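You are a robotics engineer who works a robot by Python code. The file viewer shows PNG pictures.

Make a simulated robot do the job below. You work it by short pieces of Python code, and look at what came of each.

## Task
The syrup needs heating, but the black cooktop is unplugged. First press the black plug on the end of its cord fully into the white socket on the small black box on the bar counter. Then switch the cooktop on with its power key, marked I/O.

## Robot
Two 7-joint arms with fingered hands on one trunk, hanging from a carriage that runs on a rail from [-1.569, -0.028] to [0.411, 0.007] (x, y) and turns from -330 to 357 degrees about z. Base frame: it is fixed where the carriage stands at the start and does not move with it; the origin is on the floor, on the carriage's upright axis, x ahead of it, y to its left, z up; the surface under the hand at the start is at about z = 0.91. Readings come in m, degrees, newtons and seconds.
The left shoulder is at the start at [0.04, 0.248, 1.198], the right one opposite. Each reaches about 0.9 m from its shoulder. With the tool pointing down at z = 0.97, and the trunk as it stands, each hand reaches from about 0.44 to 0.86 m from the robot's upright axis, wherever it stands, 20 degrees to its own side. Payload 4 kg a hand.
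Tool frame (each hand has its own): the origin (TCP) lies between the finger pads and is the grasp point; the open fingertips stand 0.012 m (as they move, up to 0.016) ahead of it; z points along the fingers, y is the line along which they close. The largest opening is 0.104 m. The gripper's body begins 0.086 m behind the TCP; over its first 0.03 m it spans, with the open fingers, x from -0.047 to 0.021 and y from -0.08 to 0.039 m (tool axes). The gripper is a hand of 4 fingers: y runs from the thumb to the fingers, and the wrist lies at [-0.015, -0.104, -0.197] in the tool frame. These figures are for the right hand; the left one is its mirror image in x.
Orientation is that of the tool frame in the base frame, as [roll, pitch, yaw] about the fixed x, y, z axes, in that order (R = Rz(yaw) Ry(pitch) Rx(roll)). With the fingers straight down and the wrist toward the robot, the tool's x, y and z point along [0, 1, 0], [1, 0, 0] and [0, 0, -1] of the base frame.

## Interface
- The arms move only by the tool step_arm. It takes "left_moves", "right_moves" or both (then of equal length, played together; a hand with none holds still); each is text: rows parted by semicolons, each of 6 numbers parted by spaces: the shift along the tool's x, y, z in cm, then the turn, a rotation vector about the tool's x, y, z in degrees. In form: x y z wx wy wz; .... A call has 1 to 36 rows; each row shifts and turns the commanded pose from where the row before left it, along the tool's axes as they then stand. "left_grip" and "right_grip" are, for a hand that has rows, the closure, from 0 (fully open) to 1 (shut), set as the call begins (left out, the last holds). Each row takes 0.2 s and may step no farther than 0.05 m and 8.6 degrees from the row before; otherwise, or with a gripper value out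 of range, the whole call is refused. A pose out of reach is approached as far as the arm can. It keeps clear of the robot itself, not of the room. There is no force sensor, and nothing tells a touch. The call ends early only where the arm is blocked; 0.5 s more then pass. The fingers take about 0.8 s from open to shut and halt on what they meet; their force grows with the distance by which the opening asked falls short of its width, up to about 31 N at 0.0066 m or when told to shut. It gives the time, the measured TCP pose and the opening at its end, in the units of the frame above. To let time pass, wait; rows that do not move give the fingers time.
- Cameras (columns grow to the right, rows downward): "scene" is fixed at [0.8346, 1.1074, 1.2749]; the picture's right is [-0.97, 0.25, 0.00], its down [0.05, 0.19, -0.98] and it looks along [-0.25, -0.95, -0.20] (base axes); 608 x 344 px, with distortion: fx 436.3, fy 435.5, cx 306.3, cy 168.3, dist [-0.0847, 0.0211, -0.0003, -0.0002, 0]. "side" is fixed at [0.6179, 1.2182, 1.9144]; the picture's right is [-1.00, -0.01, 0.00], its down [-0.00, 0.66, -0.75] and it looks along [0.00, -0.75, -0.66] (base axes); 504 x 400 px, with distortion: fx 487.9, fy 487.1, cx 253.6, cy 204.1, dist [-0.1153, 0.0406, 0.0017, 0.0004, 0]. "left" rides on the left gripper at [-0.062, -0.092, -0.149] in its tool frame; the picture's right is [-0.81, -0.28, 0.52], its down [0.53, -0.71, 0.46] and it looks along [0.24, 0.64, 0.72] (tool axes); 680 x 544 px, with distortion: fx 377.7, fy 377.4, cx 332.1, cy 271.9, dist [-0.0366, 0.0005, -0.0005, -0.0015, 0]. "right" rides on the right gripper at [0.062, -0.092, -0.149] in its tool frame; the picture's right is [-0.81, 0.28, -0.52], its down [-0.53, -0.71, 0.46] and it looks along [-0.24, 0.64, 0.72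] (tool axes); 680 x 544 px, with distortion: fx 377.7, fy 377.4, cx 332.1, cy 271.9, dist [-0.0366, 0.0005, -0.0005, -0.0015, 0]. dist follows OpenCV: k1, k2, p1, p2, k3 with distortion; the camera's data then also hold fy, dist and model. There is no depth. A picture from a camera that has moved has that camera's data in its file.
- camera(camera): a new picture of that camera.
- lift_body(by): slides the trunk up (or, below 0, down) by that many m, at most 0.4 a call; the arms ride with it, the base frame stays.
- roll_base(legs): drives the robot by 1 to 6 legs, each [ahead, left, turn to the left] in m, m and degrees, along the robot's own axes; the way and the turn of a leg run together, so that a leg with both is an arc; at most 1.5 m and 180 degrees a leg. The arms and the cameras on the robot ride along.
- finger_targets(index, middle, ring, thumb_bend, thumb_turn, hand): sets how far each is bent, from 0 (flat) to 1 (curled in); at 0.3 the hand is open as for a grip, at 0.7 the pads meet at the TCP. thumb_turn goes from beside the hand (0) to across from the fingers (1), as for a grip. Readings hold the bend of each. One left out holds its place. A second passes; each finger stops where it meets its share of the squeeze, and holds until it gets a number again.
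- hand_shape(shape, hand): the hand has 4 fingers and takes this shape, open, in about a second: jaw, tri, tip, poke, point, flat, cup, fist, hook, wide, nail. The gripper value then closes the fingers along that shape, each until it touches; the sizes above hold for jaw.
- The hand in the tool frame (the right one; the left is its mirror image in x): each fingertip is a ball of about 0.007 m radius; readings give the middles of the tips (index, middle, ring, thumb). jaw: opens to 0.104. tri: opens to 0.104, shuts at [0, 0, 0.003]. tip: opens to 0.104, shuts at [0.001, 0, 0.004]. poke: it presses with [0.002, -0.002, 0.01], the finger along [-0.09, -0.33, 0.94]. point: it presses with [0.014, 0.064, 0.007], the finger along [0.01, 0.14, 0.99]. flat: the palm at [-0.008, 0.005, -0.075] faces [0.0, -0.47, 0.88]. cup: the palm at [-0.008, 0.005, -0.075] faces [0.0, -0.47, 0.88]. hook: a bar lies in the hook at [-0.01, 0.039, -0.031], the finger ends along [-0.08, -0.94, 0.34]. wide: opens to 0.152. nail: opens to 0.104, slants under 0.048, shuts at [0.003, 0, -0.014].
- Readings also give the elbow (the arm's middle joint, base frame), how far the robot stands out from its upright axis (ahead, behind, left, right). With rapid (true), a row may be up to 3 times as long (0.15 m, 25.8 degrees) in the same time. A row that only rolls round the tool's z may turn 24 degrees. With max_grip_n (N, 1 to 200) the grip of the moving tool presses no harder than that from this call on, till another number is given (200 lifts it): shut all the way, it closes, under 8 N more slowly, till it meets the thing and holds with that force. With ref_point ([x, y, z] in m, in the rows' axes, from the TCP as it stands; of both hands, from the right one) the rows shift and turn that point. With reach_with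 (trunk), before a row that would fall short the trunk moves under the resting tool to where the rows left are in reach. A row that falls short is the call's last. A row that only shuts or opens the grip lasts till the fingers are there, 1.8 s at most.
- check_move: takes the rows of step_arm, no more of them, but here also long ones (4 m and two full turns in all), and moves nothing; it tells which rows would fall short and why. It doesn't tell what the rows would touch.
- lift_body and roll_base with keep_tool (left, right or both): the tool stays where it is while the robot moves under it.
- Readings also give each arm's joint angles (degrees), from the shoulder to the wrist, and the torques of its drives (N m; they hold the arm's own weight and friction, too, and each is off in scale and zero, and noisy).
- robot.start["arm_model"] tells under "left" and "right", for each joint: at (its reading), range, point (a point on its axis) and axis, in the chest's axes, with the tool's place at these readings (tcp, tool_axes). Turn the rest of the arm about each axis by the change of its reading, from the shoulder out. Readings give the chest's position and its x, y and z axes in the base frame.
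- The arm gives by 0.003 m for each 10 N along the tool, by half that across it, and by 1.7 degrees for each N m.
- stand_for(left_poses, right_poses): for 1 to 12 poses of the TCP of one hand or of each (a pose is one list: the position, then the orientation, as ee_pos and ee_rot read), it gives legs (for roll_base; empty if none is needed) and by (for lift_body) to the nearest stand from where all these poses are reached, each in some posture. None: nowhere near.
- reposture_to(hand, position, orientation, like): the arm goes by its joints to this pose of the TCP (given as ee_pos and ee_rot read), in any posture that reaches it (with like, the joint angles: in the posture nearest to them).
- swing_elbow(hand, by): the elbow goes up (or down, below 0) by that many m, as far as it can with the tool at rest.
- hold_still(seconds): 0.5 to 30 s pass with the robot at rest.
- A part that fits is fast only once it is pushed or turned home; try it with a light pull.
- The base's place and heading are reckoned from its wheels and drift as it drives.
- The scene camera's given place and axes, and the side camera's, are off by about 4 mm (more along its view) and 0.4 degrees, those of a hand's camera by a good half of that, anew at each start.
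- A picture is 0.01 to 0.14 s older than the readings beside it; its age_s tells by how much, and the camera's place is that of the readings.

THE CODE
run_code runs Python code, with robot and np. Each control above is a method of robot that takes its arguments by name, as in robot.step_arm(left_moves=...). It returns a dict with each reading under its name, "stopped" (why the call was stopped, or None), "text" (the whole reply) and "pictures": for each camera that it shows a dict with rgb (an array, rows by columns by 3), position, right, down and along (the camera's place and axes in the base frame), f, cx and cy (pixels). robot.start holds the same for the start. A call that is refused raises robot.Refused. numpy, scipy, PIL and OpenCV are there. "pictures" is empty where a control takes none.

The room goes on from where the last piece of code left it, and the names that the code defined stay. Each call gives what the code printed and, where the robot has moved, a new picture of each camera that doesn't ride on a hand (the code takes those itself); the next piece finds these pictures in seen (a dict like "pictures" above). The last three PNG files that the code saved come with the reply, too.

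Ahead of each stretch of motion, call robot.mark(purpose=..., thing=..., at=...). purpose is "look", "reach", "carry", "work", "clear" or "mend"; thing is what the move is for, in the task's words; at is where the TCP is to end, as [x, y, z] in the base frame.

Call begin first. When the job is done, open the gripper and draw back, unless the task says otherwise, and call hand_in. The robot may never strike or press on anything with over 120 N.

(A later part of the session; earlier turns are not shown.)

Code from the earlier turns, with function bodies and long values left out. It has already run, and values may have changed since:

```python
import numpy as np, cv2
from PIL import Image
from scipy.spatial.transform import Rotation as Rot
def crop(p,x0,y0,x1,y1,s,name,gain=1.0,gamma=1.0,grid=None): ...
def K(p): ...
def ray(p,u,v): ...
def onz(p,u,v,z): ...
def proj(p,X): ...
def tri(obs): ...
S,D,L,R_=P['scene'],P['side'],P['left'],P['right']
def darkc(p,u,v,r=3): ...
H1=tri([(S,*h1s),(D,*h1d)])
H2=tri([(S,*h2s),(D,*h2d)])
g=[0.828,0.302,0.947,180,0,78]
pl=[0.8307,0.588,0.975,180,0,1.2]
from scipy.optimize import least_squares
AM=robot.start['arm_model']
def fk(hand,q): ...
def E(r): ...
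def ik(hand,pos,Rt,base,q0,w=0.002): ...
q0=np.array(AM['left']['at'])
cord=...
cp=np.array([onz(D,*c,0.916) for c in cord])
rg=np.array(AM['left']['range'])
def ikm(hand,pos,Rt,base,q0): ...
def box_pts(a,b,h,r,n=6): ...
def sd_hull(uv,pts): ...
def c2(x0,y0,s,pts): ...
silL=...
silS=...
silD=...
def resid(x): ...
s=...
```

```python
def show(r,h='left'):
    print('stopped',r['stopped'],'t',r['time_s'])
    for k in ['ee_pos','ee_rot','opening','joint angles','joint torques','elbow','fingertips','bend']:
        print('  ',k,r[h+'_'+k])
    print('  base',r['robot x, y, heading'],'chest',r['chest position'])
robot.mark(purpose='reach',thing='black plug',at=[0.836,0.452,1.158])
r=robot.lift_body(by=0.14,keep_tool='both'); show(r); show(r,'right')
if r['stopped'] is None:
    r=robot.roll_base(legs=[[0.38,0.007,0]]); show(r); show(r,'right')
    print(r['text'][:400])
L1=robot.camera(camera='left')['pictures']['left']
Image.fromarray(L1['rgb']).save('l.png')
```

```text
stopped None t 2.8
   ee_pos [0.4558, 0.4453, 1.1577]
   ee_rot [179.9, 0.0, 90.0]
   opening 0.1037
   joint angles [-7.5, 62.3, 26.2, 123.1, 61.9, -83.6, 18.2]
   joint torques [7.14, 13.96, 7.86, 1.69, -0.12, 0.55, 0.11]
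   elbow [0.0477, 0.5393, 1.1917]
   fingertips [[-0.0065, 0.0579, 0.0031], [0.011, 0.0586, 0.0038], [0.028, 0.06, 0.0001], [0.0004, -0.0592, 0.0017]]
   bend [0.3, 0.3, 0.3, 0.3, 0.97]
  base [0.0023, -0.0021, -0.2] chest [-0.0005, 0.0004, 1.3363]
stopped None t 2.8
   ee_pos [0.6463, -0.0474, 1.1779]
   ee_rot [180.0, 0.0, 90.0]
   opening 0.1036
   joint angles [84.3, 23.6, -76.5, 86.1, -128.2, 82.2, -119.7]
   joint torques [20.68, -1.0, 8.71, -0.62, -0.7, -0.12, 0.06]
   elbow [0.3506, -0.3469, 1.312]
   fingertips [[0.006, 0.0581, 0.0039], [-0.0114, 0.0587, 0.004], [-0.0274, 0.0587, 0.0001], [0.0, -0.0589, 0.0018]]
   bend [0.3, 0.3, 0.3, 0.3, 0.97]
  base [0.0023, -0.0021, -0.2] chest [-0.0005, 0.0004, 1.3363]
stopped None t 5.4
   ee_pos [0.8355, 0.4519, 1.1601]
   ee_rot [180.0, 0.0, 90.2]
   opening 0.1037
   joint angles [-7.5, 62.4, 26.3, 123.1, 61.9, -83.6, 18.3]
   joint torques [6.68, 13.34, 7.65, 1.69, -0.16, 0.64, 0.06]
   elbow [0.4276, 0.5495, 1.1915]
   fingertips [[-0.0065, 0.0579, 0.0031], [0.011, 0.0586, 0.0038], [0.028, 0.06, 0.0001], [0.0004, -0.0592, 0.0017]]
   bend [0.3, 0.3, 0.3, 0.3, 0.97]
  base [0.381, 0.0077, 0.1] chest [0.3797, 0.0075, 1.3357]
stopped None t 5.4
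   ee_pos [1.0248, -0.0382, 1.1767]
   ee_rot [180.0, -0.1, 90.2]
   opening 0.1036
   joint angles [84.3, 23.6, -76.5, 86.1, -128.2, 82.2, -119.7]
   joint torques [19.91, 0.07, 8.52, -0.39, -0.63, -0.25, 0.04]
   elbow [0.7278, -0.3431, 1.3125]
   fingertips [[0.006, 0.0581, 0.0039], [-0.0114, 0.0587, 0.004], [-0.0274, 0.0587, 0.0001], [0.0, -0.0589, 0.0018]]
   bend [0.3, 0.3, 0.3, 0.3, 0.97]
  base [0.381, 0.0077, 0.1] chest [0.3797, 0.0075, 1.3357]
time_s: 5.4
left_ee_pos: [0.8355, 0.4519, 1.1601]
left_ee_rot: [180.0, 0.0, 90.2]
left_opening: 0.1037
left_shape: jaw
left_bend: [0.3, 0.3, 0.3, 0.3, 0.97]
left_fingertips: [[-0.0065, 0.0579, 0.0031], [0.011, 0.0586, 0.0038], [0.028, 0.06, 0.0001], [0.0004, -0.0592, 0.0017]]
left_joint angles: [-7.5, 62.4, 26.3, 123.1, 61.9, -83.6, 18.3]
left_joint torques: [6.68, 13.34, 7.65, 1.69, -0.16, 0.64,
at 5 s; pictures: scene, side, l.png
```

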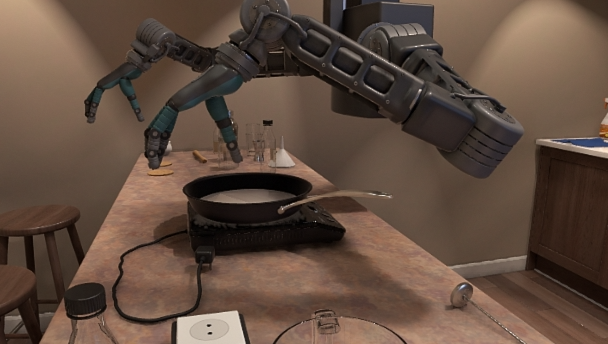

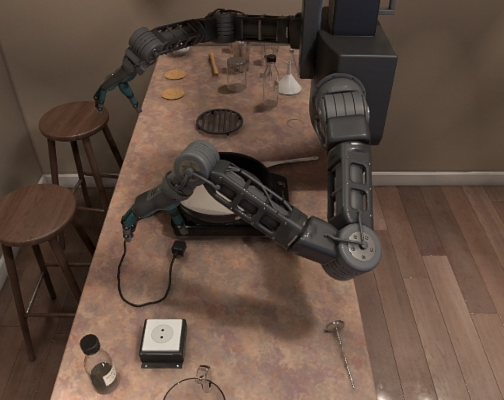

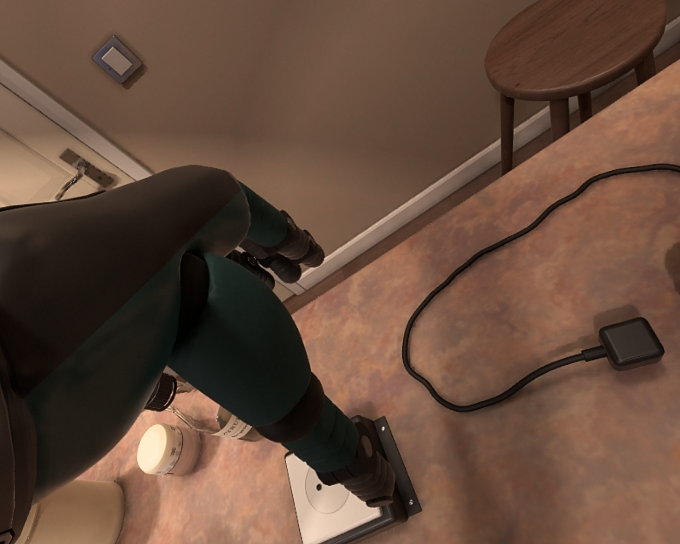

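```python
plug=s.x.copy()
B=box_pts(*plug[4:8])@E([0,0,plug[3]]).T+plug[:3]
im=crop(L1,570,295,680,395,8,None,gamma=0.6,grid=10)
hull=cv2.convexHull(((proj(L1,B)-[570,295]+0.5)*8).astype(np.int32))
cv2.polylines(im,[hull],True,(0,255,0),1)
Image.fromarray(im).save('a.png')
print(proj(L1,H1[0]),proj(L1,H2[0]),darkc(L1,319,487,5))
robot.mark(purpose='reach',thing='black plug',at=[0.8274,0.3003,0.947])
r=robot.hand_shape(shape='tri',hand='left'); show(r)
```

```text
[337.1815 476.3801] [320.8067 484.6221] (np.float64(319.2829955341807), np.float64(486.0836825833048))
stopped None t 6.3
   ee_pos [0.8358, 0.4518, 1.1599]
   ee_rot [180.0, 0.0, 90.2]
   opening 0.1018
   joint angles [-7.5, 62.4, 26.3, 123.1, 61.9, -83.6, 18.3]
   joint torques [6.73, 13.48, 7.76, 1.65, -0.17, 0.63, 0.05]
   elbow [0.4291, 0.5483, 1.1914]
   fingertips [[-0.0095, 0.058, 0.0026], [0.0092, 0.0589, 0.0042], [0.025, -0.008, -0.0513], [0.0004, -0.0592, 0.0017]]
   bend [0.31, 0.3, 0.92, 0.3, 0.97]
  base [0.3815, 0.0077, 0.1] chest [0.3801, 0.0074, 1.3357]
at 6 s; pictures: scene, side, a.png
```

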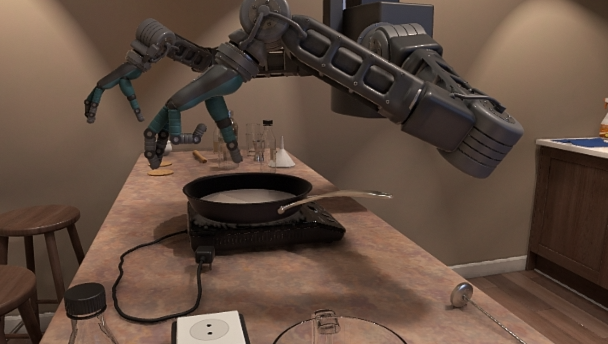

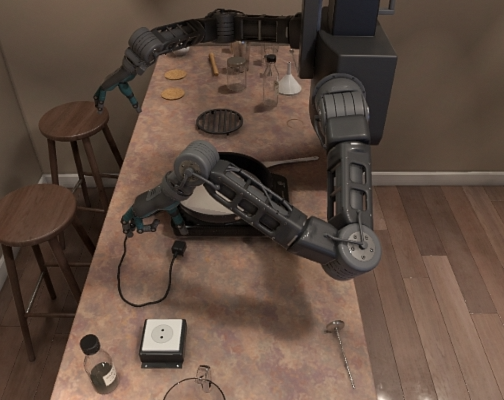

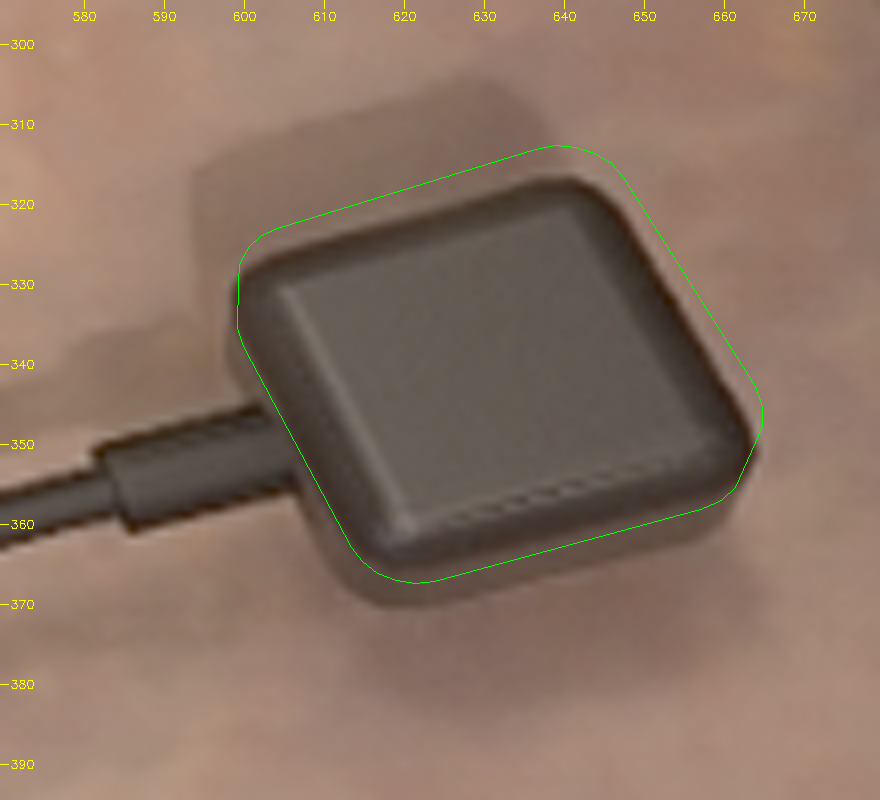

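```python
def rows_from(p0,R0,poses):
    out=[];p=np.array(p0,float);Rm=R0
    for pp,RR in poses:
        d=Rm.T@(np.array(pp)-p)*100
        w=np.degrees(Rot.from_matrix(Rm.T@RR).as_rotvec())
        out.append(' '.join('%.3f'%v for v in np.r_[d,w])); p=np.array(pp);Rm=RR
    return '; '.join(out)
def ease(n): 
    t=np.arange(1,n+1)/n
    return 0.35*t+0.65*(3*t**2-2*t**3)
def bez(ctrl,t):
    c=[np.array(x,float) for x in ctrl]
    while len(c)>1: c=[(1-t)*a+t*b for a,b in zip(c[:-1],c[1:])]
    return c[0]
def path(ctrl,R0,R1,n,rot_end=1.0):
    w=Rot.from_matrix(R0.T@R1).as_rotvec()
    return [(bez(ctrl,t),R0@Rot.from_rotvec(w*min(1,t/rot_end)).as_matrix()) for t in ease(n)]
def pose(r,h='left'): return np.array(r[h+'_ee_pos']),E(r[h+'_ee_rot'])
# pan rim circle fit
rimD=[(170,186),(185,162),(221,152),(258,163),(272,187)]
rimS=[(182.5,187),(215,175.5),(250,173),(290,176),(312,186)]
rimR=[(20,91),(120,104),(200,147),(255,215),(270,275),(240,345)]
def rr(x):
    return [np.linalg.norm(onz(p,*uv,x[2])[:2]-x[:2])-x[3] for p,l in((D,rimD),(S,rimS),(R_,rimR)) for uv in l]
pan=least_squares(rr,[0.7,0.1,1.03,0.15]);print(pan.x,np.abs(pan.fun).max())
# plug position from the last hand picture
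silL1=c2(570,295,8,[(232,290),(255,262),(400,216),(540,178),(585,182),(620,215),(690,320),(755,435),(752,470),(730,520),(700,545),(560,578),(400,610),(355,595),(320,545),(270,450),(226,360)])
def r2(x):
    B=box_pts(*plug[4:8])@E([0,0,x[2]]).T+[x[0],x[1],plug[2]]
    return sd_hull(proj(L1,B),silL1)
def fitf(f,x0,st):
    st=np.array(st,float)
    return least_squares(f,x0,x_scale=st,jac=lambda x:np.array([(f(x+d)-f(x-d))/(2*d.sum()) for d in np.diag(st)]).T)
s2=fitf(r2,[0.827,0.3,-12],[2e-4,2e-4,.3]);print(s2.x,np.abs(s2.fun).mean())
print('hole2 by L1',onz(L1,319.3,486.1,0.9598))
p0,R0=pose(r)
Rg=E([180,0,90+s2.x[2]])
tgt=np.r_[s2.x[:2],0.995]
rows=rows_from(p0,R0,path([p0,[tgt[0],tgt[1]+0.02,1.12],tgt],R0,Rg,9,0.9))
print(rows)
print(robot.check_move(left_moves=rows)['text'])
```

```text
[0.7188 0.115  1.0302 0.1468] 0.009960448375974429
[  0.8252   0.3028 -12.5913] 0.30512308898884893
hole2 by L1 [0.8299 0.5998 0.9598]
-1.537 -0.131 0.520 -0.000 -0.000 0.870; -2.309 -0.159 0.973 0.000 -0.000 1.402; -2.632 -0.111 1.475 0.000 -0.000 1.782; -2.558 -0.021 1.985 0.000 -0.000 2.010; -2.191 0.069 2.420 0.000 -0.000 2.086; -1.661 0.124 2.679 -0.000 -0.000 2.010; -1.103 0.134 2.660 0.000 -0.000 1.782; -0.623 0.106 2.280 -0.000 -0.000 0.850; -0.280 0.058 1.498 0.000 0.000 0.000
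every row is in reach
left fingertips at the last pose, as now bent (base frame): [[0.879, 0.282, 0.991], [0.884, 0.299, 0.99], [0.822, 0.329, 1.045], [0.766, 0.316, 0.992]]
at 6 s; pictures: scene, side
```

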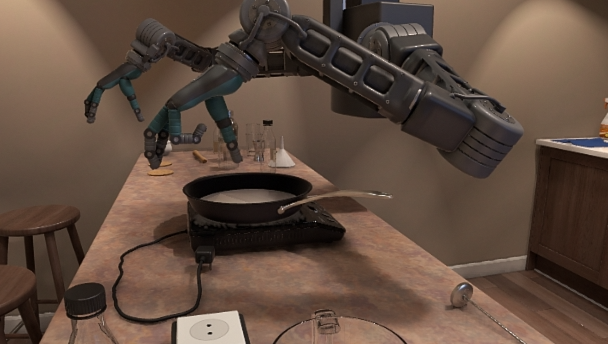

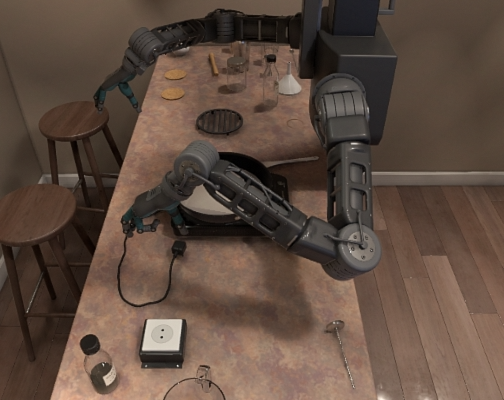

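```python
robot.mark(purpose='reach',thing='black plug',at=[float(tgt[0]),float(tgt[1]),0.949])
r=robot.step_arm(left_moves=rows,left_grip=0.42); show(r)
L2=robot.camera(camera='left')['pictures']['left']
Image.fromarray(L2['rgb']).save('l.png')
B=box_pts(*plug[4:8])@E([0,0,s2.x[2]]).T+[s2.x[0],s2.x[1],plug[2]]
uv=proj(L2,B); x0,y0=(uv.mean(0)-75).astype(int); print(x0,y0)
im=crop(L2,x0,y0,x0+150,y0+150,6,None,gamma=0.6,grid=10)
hull=cv2.convexHull(((uv-[x0,y0]+0.5)*6).astype(np.int32))
cv2.polylines(im,[hull],True,(0,255,0),1)
Image.fromarray(im).save('a.png')
```

```text
stopped None t 8.6
   ee_pos [0.8242, 0.3035, 0.9943]
   ee_rot [-180.0, -0.2, 77.3]
   opening 0.06
   joint angles [-7.0, 55.4, -7.0, 128.6, 39.3, -66.2, 24.1]
   joint torques [6.11, 9.71, 7.21, 4.38, -0.25, 0.66, 0.1]
   elbow [0.425, 0.5207, 1.1474]
   fingertips [[-0.0092, 0.0371, 0.0045], [0.0082, 0.0378, 0.0047], [0.0251, -0.0072, -0.0549], [0.0005, -0.0374, 0.0034]]
   bend [0.47, 0.47, 0.95, 0.47, 1.0]
  base [0.3815, 0.0077, 0.1] chest [0.3801, 0.0075, 1.3357]
301 292
at 9 s; pictures: scene, side, l.png, a.png
```

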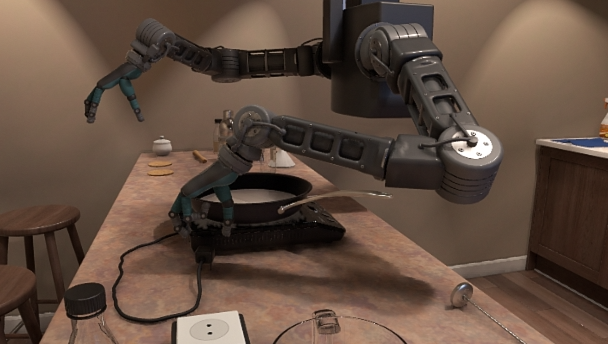

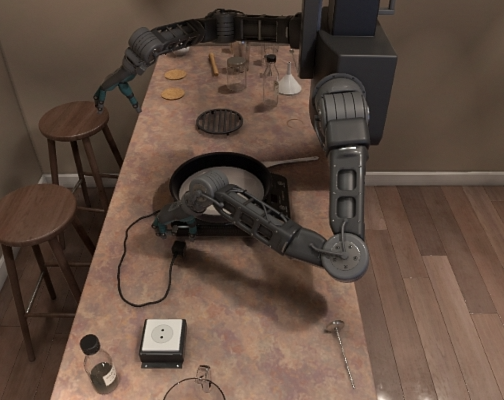

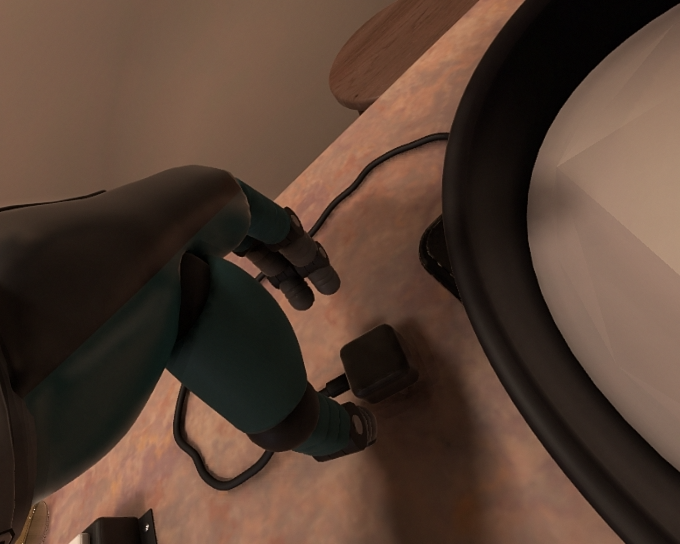

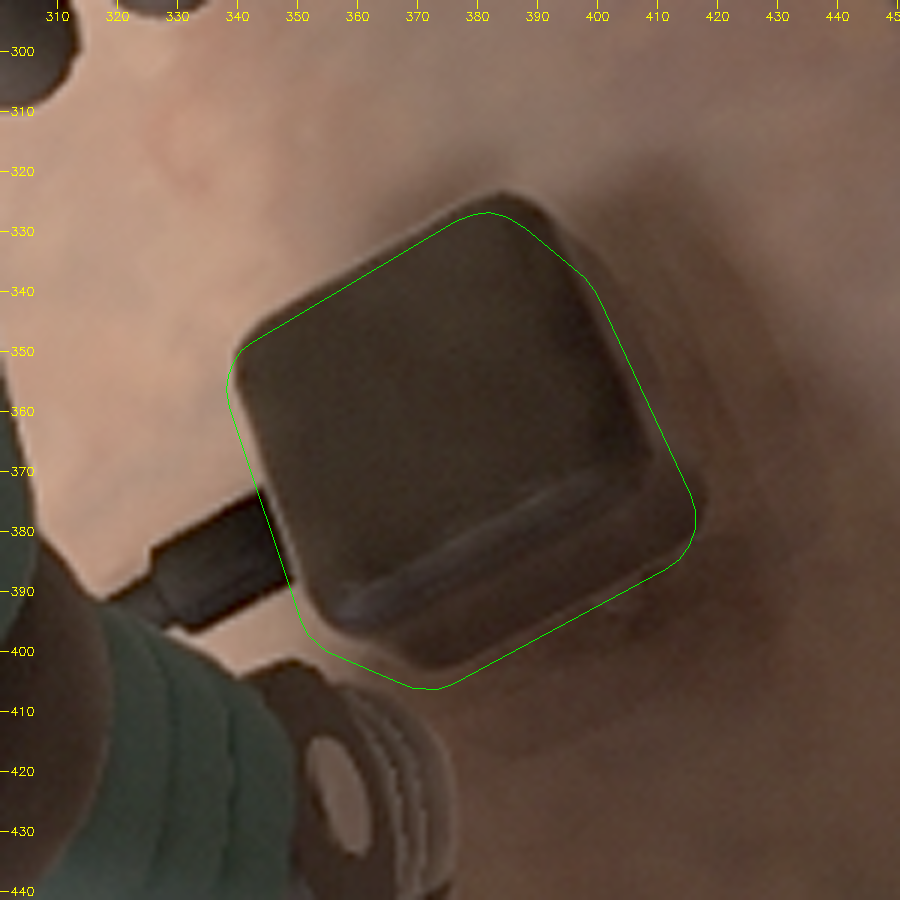

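```python
robot.mark(purpose='reach',thing='black plug',at=[0.825,0.302,0.949])
r=robot.swing_elbow(hand='left',by=0.08); show(r)
def avgpic(c,n=6):
    ps=[robot.camera(camera=c)['pictures'][c] for i in range(n)]
    p=dict(ps[-1]); p['rgb']=np.mean([q['rgb'].astype(np.float32) for q in ps],0); return p
L3=avgpic('left')
crop(L3,301,292,451,442,6,'a.png',gain=2.2,gamma=0.7,grid=10)
crop(L1,570,295,680,395,8,'b.png',gain=1.8,gamma=0.7,grid=10)
print(L2['position'],L3['position'])
```

```text
stopped None t 9.8
   ee_pos [0.8254, 0.3029, 0.9938]
   ee_rot [-180.0, -0.3, 77.3]
   opening 0.06
   joint angles [2.7, 71.5, -22.7, 128.5, 41.5, -56.1, 37.7]
   joint torques [6.82, 10.32, 8.03, 2.6, -0.23, 0.56, 0.02]
   elbow [0.4518, 0.559, 1.227]
   fingertips [[-0.0092, 0.0371, 0.0045], [0.0082, 0.0378, 0.0047], [0.0251, -0.0072, -0.0549], [0.0005, -0.0374, 0.0034]]
   bend [0.47, 0.47, 0.95, 0.47, 1.0]
  base [0.3815, 0.0077, 0.1] chest [0.3786, 0.007, 1.3374]
[0.7202 0.2626 1.1432] [0.7219 0.2633 1.1431]
at 10 s; pictures: scene, side, a.png, b.png
```

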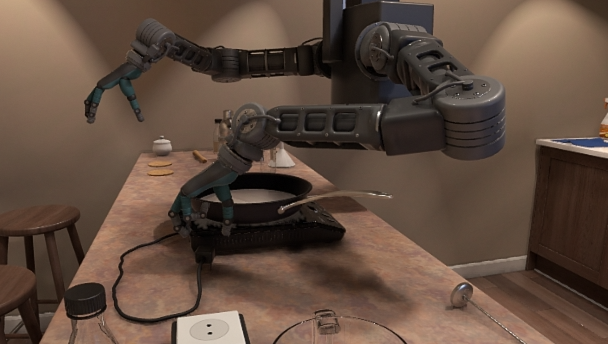

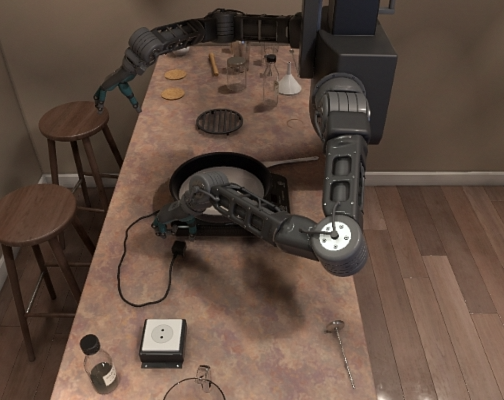

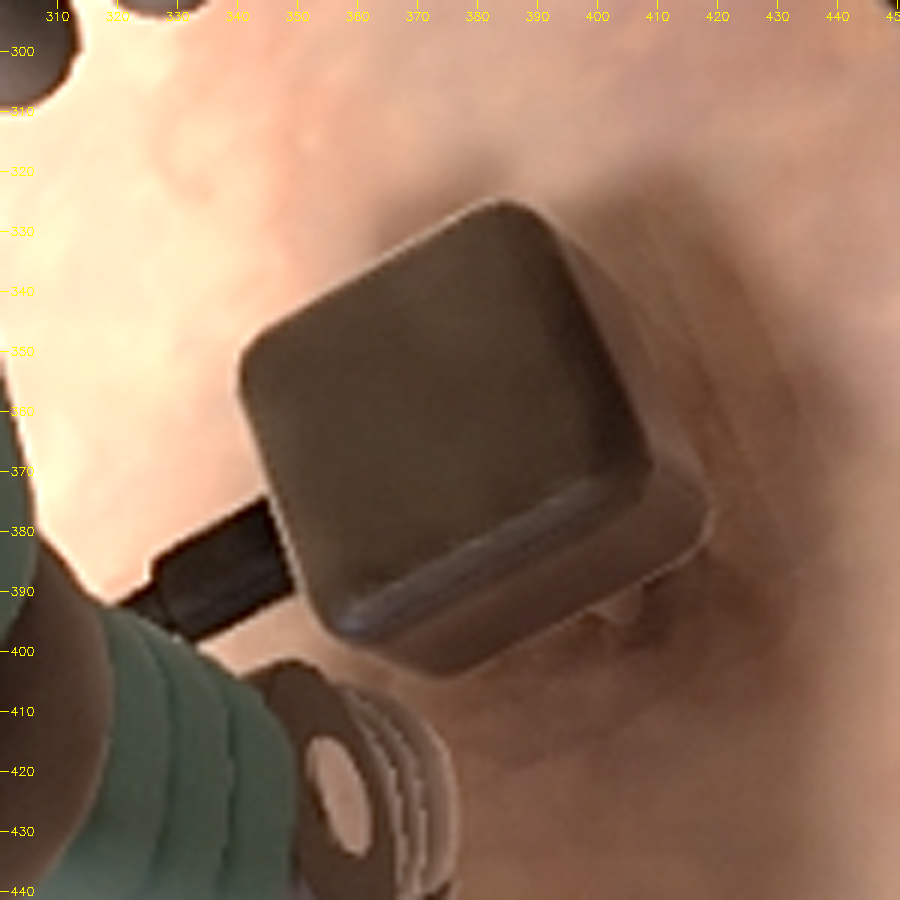

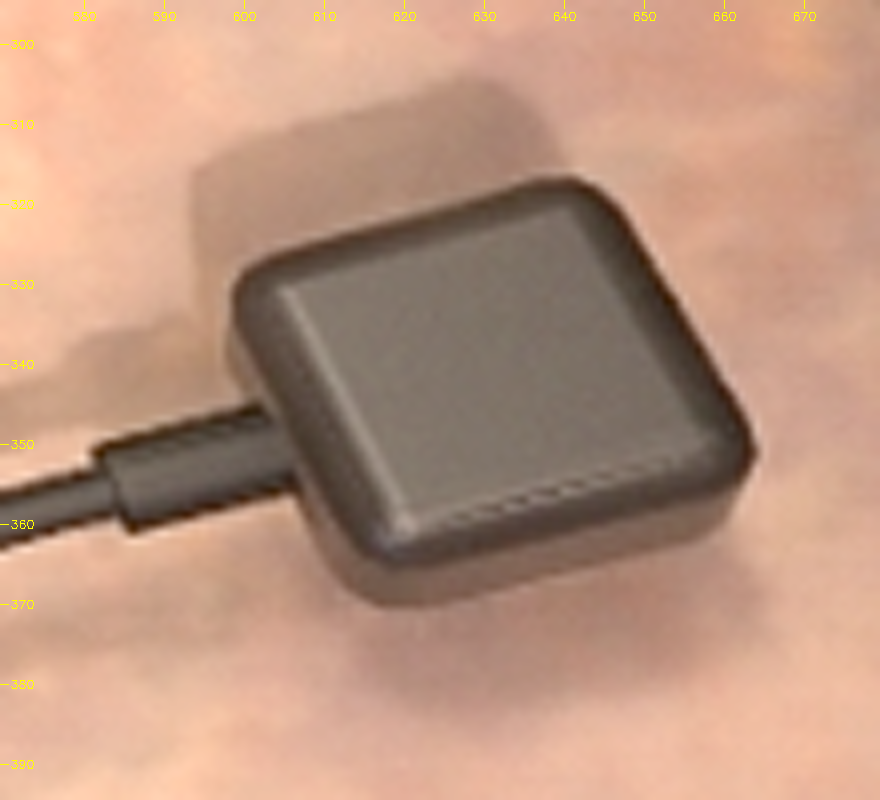

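```python
silL3=c2(301,292,6,[(240,375),(250,345),(300,312),(400,255),(470,212),(505,200),(545,218),(585,270),(640,365),(690,450),(712,505),(705,545),(660,578),(560,630),(480,668),(440,678),(390,664),(335,635),(308,595),(280,510),(255,435)])
def r3(x):
    B=box_pts(*x[4:8])@E([0,0,x[3]]).T+x[:3]
    return np.r_[sd_hull(proj(L3,B),silL3),sd_hull(proj(L1,B)+x[8:10],silL1),sd_hull(proj(L,B)+x[10:12],silL),x[8:10]*0.5,x[10:12]*0.3]
s3=fitf(r3,np.r_[0.825,0.302,0.9476,-12.5,plug[4:8],0,0,0,0],[2e-4]*3+[.3]+[2e-4]*4+[.1]*4);print(s3.x,np.abs(s3.fun).mean())
print('pin tip',tri([(L3,404,393.5),(L,427.3,145)]))
```

```text
[  0.8264   0.3019   0.9479 -12.813    0.0335   0.0348   0.0257   0.0054
  -0.0834   1.9269   0.7307  -0.8521] 0.2784090841753043
pin tip (array([0.8155, 0.3041, 0.9201]), [0.0006196957039468048, 0.0006196957039469445])
at 10 s; pictures: none, as the robot has not moved
```

```python
p0,R0=pose(r)
Rg=E([180,0,77.3]); tg=np.array([0.8262,0.3024,0.952])
robot.mark(purpose='reach',thing='black plug',at=tg.tolist())
r=robot.step_arm(left_moves=rows_from(p0,R0,path([p0,tg],R0,Rg,5))); show(r)
L4=avgpic('left',3)
if r['stopped'] is None and np.linalg.norm(np.array(r['left_ee_pos'])-tg)<0.003:
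    r=robot.step_arm(left_moves='0 0 0 0 0 0',left_grip=1.0); show(r)
L5=avgpic('left',6)
a=crop(L4,260,260,420,420,4,None,gain=2.2,gamma=0.7,grid=10);b=crop(L5,260,260,420,420,4,None,gain=2.2,gamma=0.7,grid=10)
Image.fromarray(np.hstack([a,b])).save('a.png')
S5=avgpic('scene',4)
crop(S5,160,200,250,290,9,'b.png',gain=1.5,gamma=0.6,grid=10)
```

```text
stopped None t 11.2
   ee_pos [0.824, 0.3023, 0.952]
   ee_rot [-179.9, 0.3, 77.3]
   opening 0.06
   joint angles [0.5, 67.8, -25.4, 124.5, 36.7, -52.3, 36.9]
   joint torques [6.76, 11.04, 7.77, 3.62, -0.38, 0.57, 0.1]
   elbow [0.4461, 0.5513, 1.2032]
   fingertips [[-0.0092, 0.0371, 0.0045], [0.0082, 0.0378, 0.0047], [0.0251, -0.0072, -0.0549], [0.0005, -0.0374, 0.0034]]
   bend [0.47, 0.47, 0.95, 0.47, 1.0]
  base [0.3815, 0.0077, 0.1] chest [0.3786, 0.007, 1.3374]
stopped None t 12.9
   ee_pos [0.8239, 0.3023, 0.9521]
   ee_rot [-179.9, 0.3, 77.3]
   opening 0.0281
   joint angles [0.5, 67.9, -25.4, 124.5, 36.7, -52.3, 36.9]
   joint torques [6.87, 10.23, 7.71, 3.25, -0.4, 0.62, 0.07]
   elbow [0.4461, 0.5513, 1.2032]
   fingertips [[-0.0085, 0.0192, 0.0039], [0.0088, 0.0196, 0.0042], [0.0254, -0.0068, -0.0586], [0.0007, -0.0241, 0.0038]]
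   bend [0.61, 0.61, 0.97, 0.57, 1.0]
  base [0.3815, 0.0077, 0.1] chest [0.3787, 0.007, 1.3374]
at 13 s; pictures: scene, side, a.png, b.png
```

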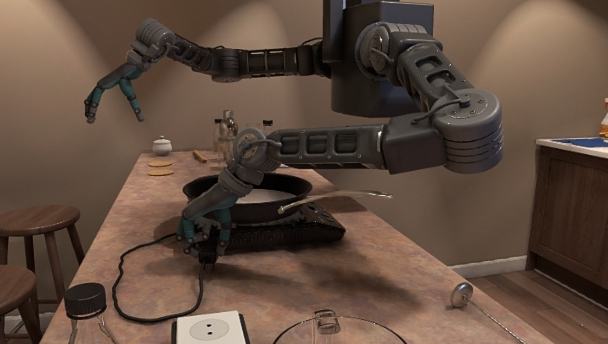

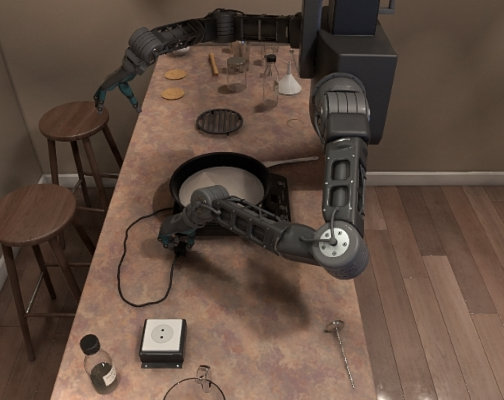

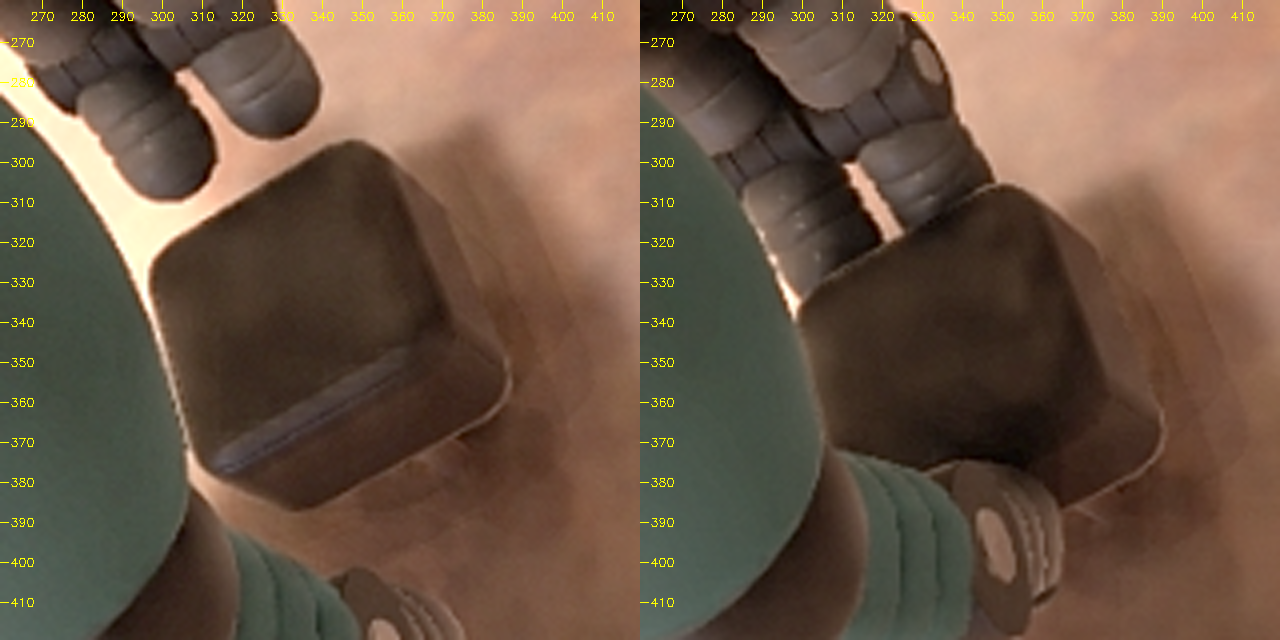

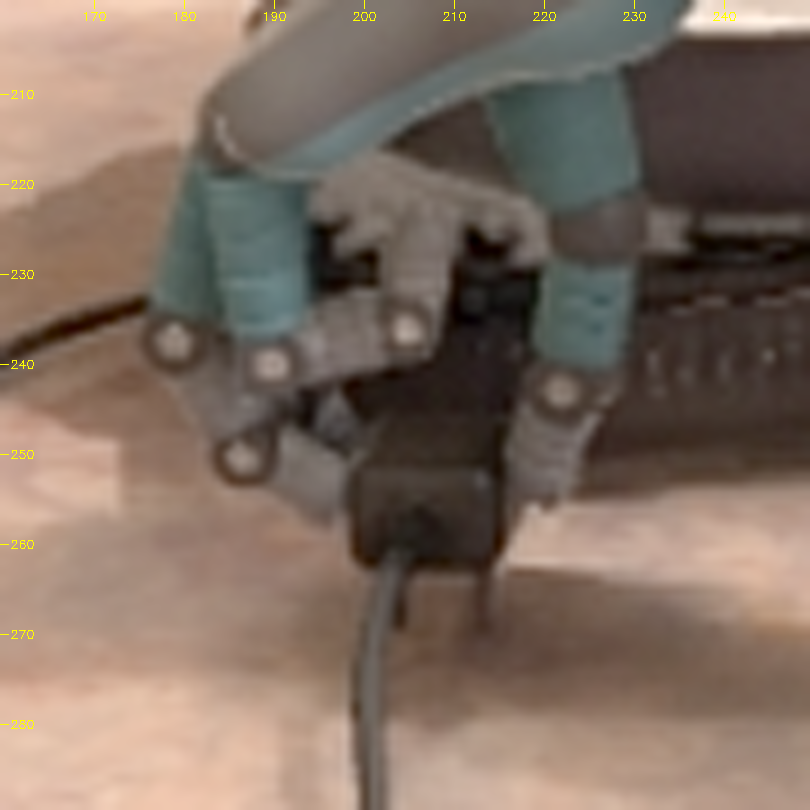

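```python
p0,R0=pose(r)
Rp=E([180,0,1.4]); tp=np.array([0.830,0.587,1.045])
ctrl=[p0,p0+[0,0,0.10],[0.83,0.36,1.075],[0.83,0.54,1.07],tp]
n=20
ts=ease(n)
w=Rot.from_matrix(R0.T@Rp).as_rotvec()
def sm(t): t=np.clip(t,0,1); return 0.5*t+0.5*(3*t*t-2*t**3)
poses=[(bez(ctrl,t),R0@Rot.from_rotvec(w*sm((t-0.08)/0.87)).as_matrix()) for t in ts]
rows=rows_from(p0,R0,poses)
print(rows)
c=robot.check_move(left_moves=rows)['text'];print(c)
if c.startswith('every row'):
    robot.mark(purpose='carry',thing='black plug',at=tp.tolist())
    r=robot.step_arm(left_moves=rows); show(r)
    L6=avgpic('left',6); S6=avgpic('scene',6); D6=avgpic('side',6)
    crop(L6,0,0,680,544,1,'l.png')
    crop(L6,280,280,500,500,4,'a.png',gain=1.3,gamma=0.7,grid=10)
    crop(S6,150,230,270,344,8,'b.png',gain=1.2,gamma=0.7,grid=10)
```

```text
0.013 -0.004 -0.866 0.000 0.000 0.000; 0.078 -0.013 -1.135 0.000 0.000 0.000; 0.201 -0.031 -1.304 0.001 0.002 0.544; 0.390 -0.065 -1.377 0.004 0.010 2.445; 0.640 -0.139 -1.362 0.005 0.014 3.407; 0.937 -0.270 -1.274 0.007 0.019 4.411; 1.251 -0.478 -1.129 0.008 0.023 5.368; 1.535 -0.772 -0.947 0.009 0.026 6.190; 1.741 -1.141 -0.744 0.010 0.029 6.802; 1.821 -1.548 -0.535 0.011 0.030 7.146; 1.754 -1.934 -0.334 0.011 0.030 7.191; 1.549 -2.232 -0.150 0.010 0.029 6.935; 1.248 -2.386 0.009 0.010 0.027 6.404; 0.910 -2.369 0.138 0.008 0.024 5.649; 0.595 -2.189 0.233 0.007 0.020 4.742; 0.343 -1.883 0.295 0.006 0.016 3.767; 0.170 -1.506 0.323 0.004 0.012 2.810; 0.069 -1.114 0.318 0.003 0.008 1.947; 0.021 -0.755 0.281 0.000 0.001 0.141; 0.011 -0.456 0.216 0.000 0.000 0.000
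every row is in reach
left fingertips at the last pose, as now bent (base frame): [[0.823, 0.568, 1.04], [0.84, 0.568, 1.041], [0.855, 0.595, 1.102], [0.829, 0.611, 1.041]]
stopped None t 17.6
   ee_pos [0.8299, 0.5875, 1.0463]
   ee_rot [179.9, 0.0, 1.5]
   opening 0.0216
   joint angles [35.0, 67.2, -23.4, 60.0, 103.2, -102.4, -103.1]
   joint torques [11.31, 14.86, 7.23, 2.14, 0.61, -0.31, 0.05]
   elbow [0.5193, 0.5516, 1.2409]
   fingertips [[-0.0094, 0.0186, 0.0036], [0.0092, 0.0182, 0.004], [0.0247, -0.0048, -0.0646], [0.0003, -0.0236, 0.0028]]
   bend [0.61, 0.61, 1.0, 0.57, 1.0]
  base [0.3815, 0.0077, 0.1] chest [0.3787, 0.0069, 1.3374]
at 18 s; pictures: scene, side, l.png, a.png, b.png
```

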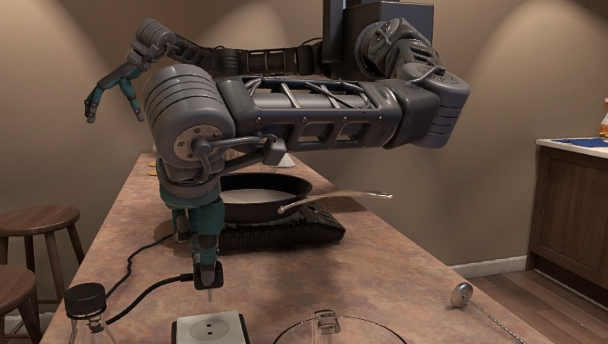

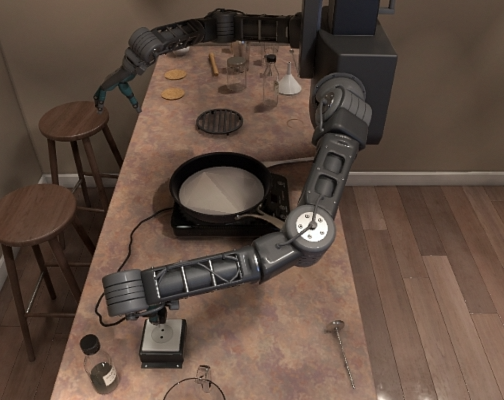

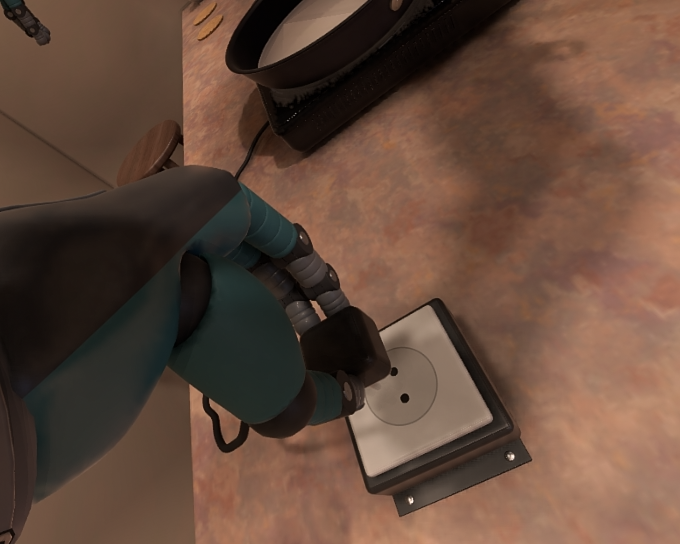

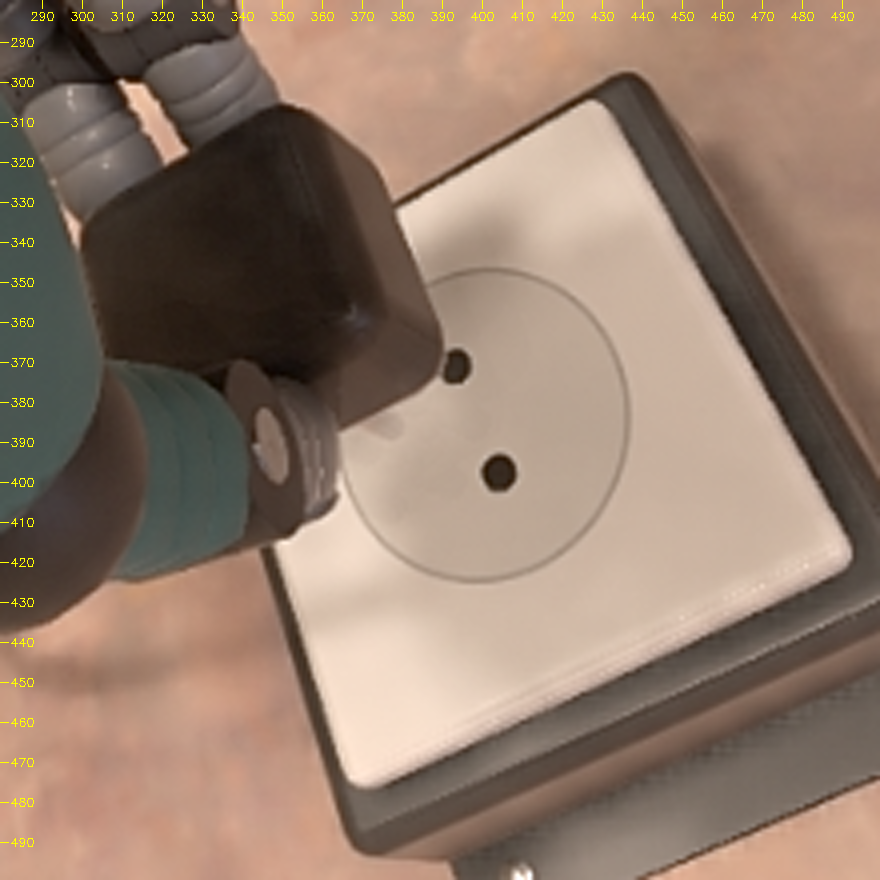

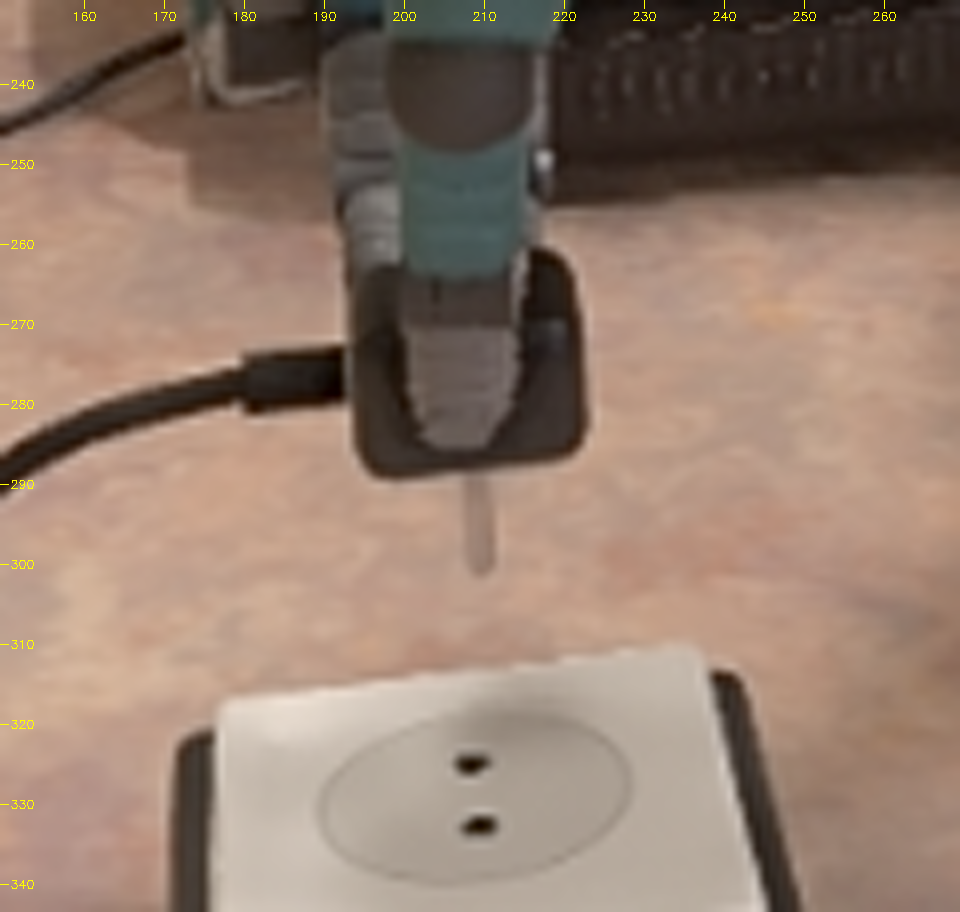

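```python
crop(L6,355,355,425,415,13,'a.png',gain=1.5,gamma=1.0,grid=5)
crop(S6,175,255,230,310,16,'b.png',gain=1.4,gamma=0.8,grid=5)
crop(D6,135,300,195,360,14,'c.png',gain=1.4,gamma=0.7,grid=5)
h1l=darkc(L6,393.6,371,5);h2l=darkc(L6,404,397.5,7)
print(h1l,h2l)
h1s=darkc(S6,208,325);h2s=darkc(S6,209,333);print(h1s,h2s)
h1d=darkc(D6,162,329.5);h2d=darkc(D6,161,336.5);print(h1d,h2d)
for a,b,c in((h1l,h1s,h1d),(h2l,h2s,h2d)):
    print(onz(L6,*a,0.9598),tri([(L6,*a),(S6,*b)]),tri([(L6,*a),(D6,*c)]))
print(tri([(L6,*h2l),(L1,319.3,486.1)]))
print('pin',tri([(L6,377,386),(S6,209.4,299.7)]))
```

```text
(np.float64(392.97874077808257), np.float64(370.80732586356044)) (np.float64(404.31581464218846), np.float64(397.74816187289485))
(np.float64(208.6541342249427), np.float64(324.78959414994404)) (np.float64(209.51687171660592), np.float64(332.8371149961215))
(np.float64(162.69593151350185), np.float64(329.4780633056111)) (np.float64(161.20524999365696), np.float64(336.804722241582))
[0.8339 0.5761 0.9598] (array([0.8317, 0.5768, 0.9595]), [0.0021802229811714213, 0.002180222981171578]) (array([0.8324, 0.5765, 0.9594]), [0.0015227372464796738, 0.0015227372464799041])
[0.8334 0.5958 0.9598] (array([0.8314, 0.5964, 0.9594]), [0.0020912437176837245, 0.0020912437176836226]) (array([0.8332, 0.5951, 0.957 ]), [0.0010086095451534408, 0.0010086095451534976])
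(array([0.8305, 0.5975, 0.9643]), [0.0016253930633546635, 0.0016253930633544262])
pin (array([0.829 , 0.602 , 1.0092]), [0.002060228253156207, 0.002060228253156102])
at 18 s; pictures: a.png, b.png, c.png
```

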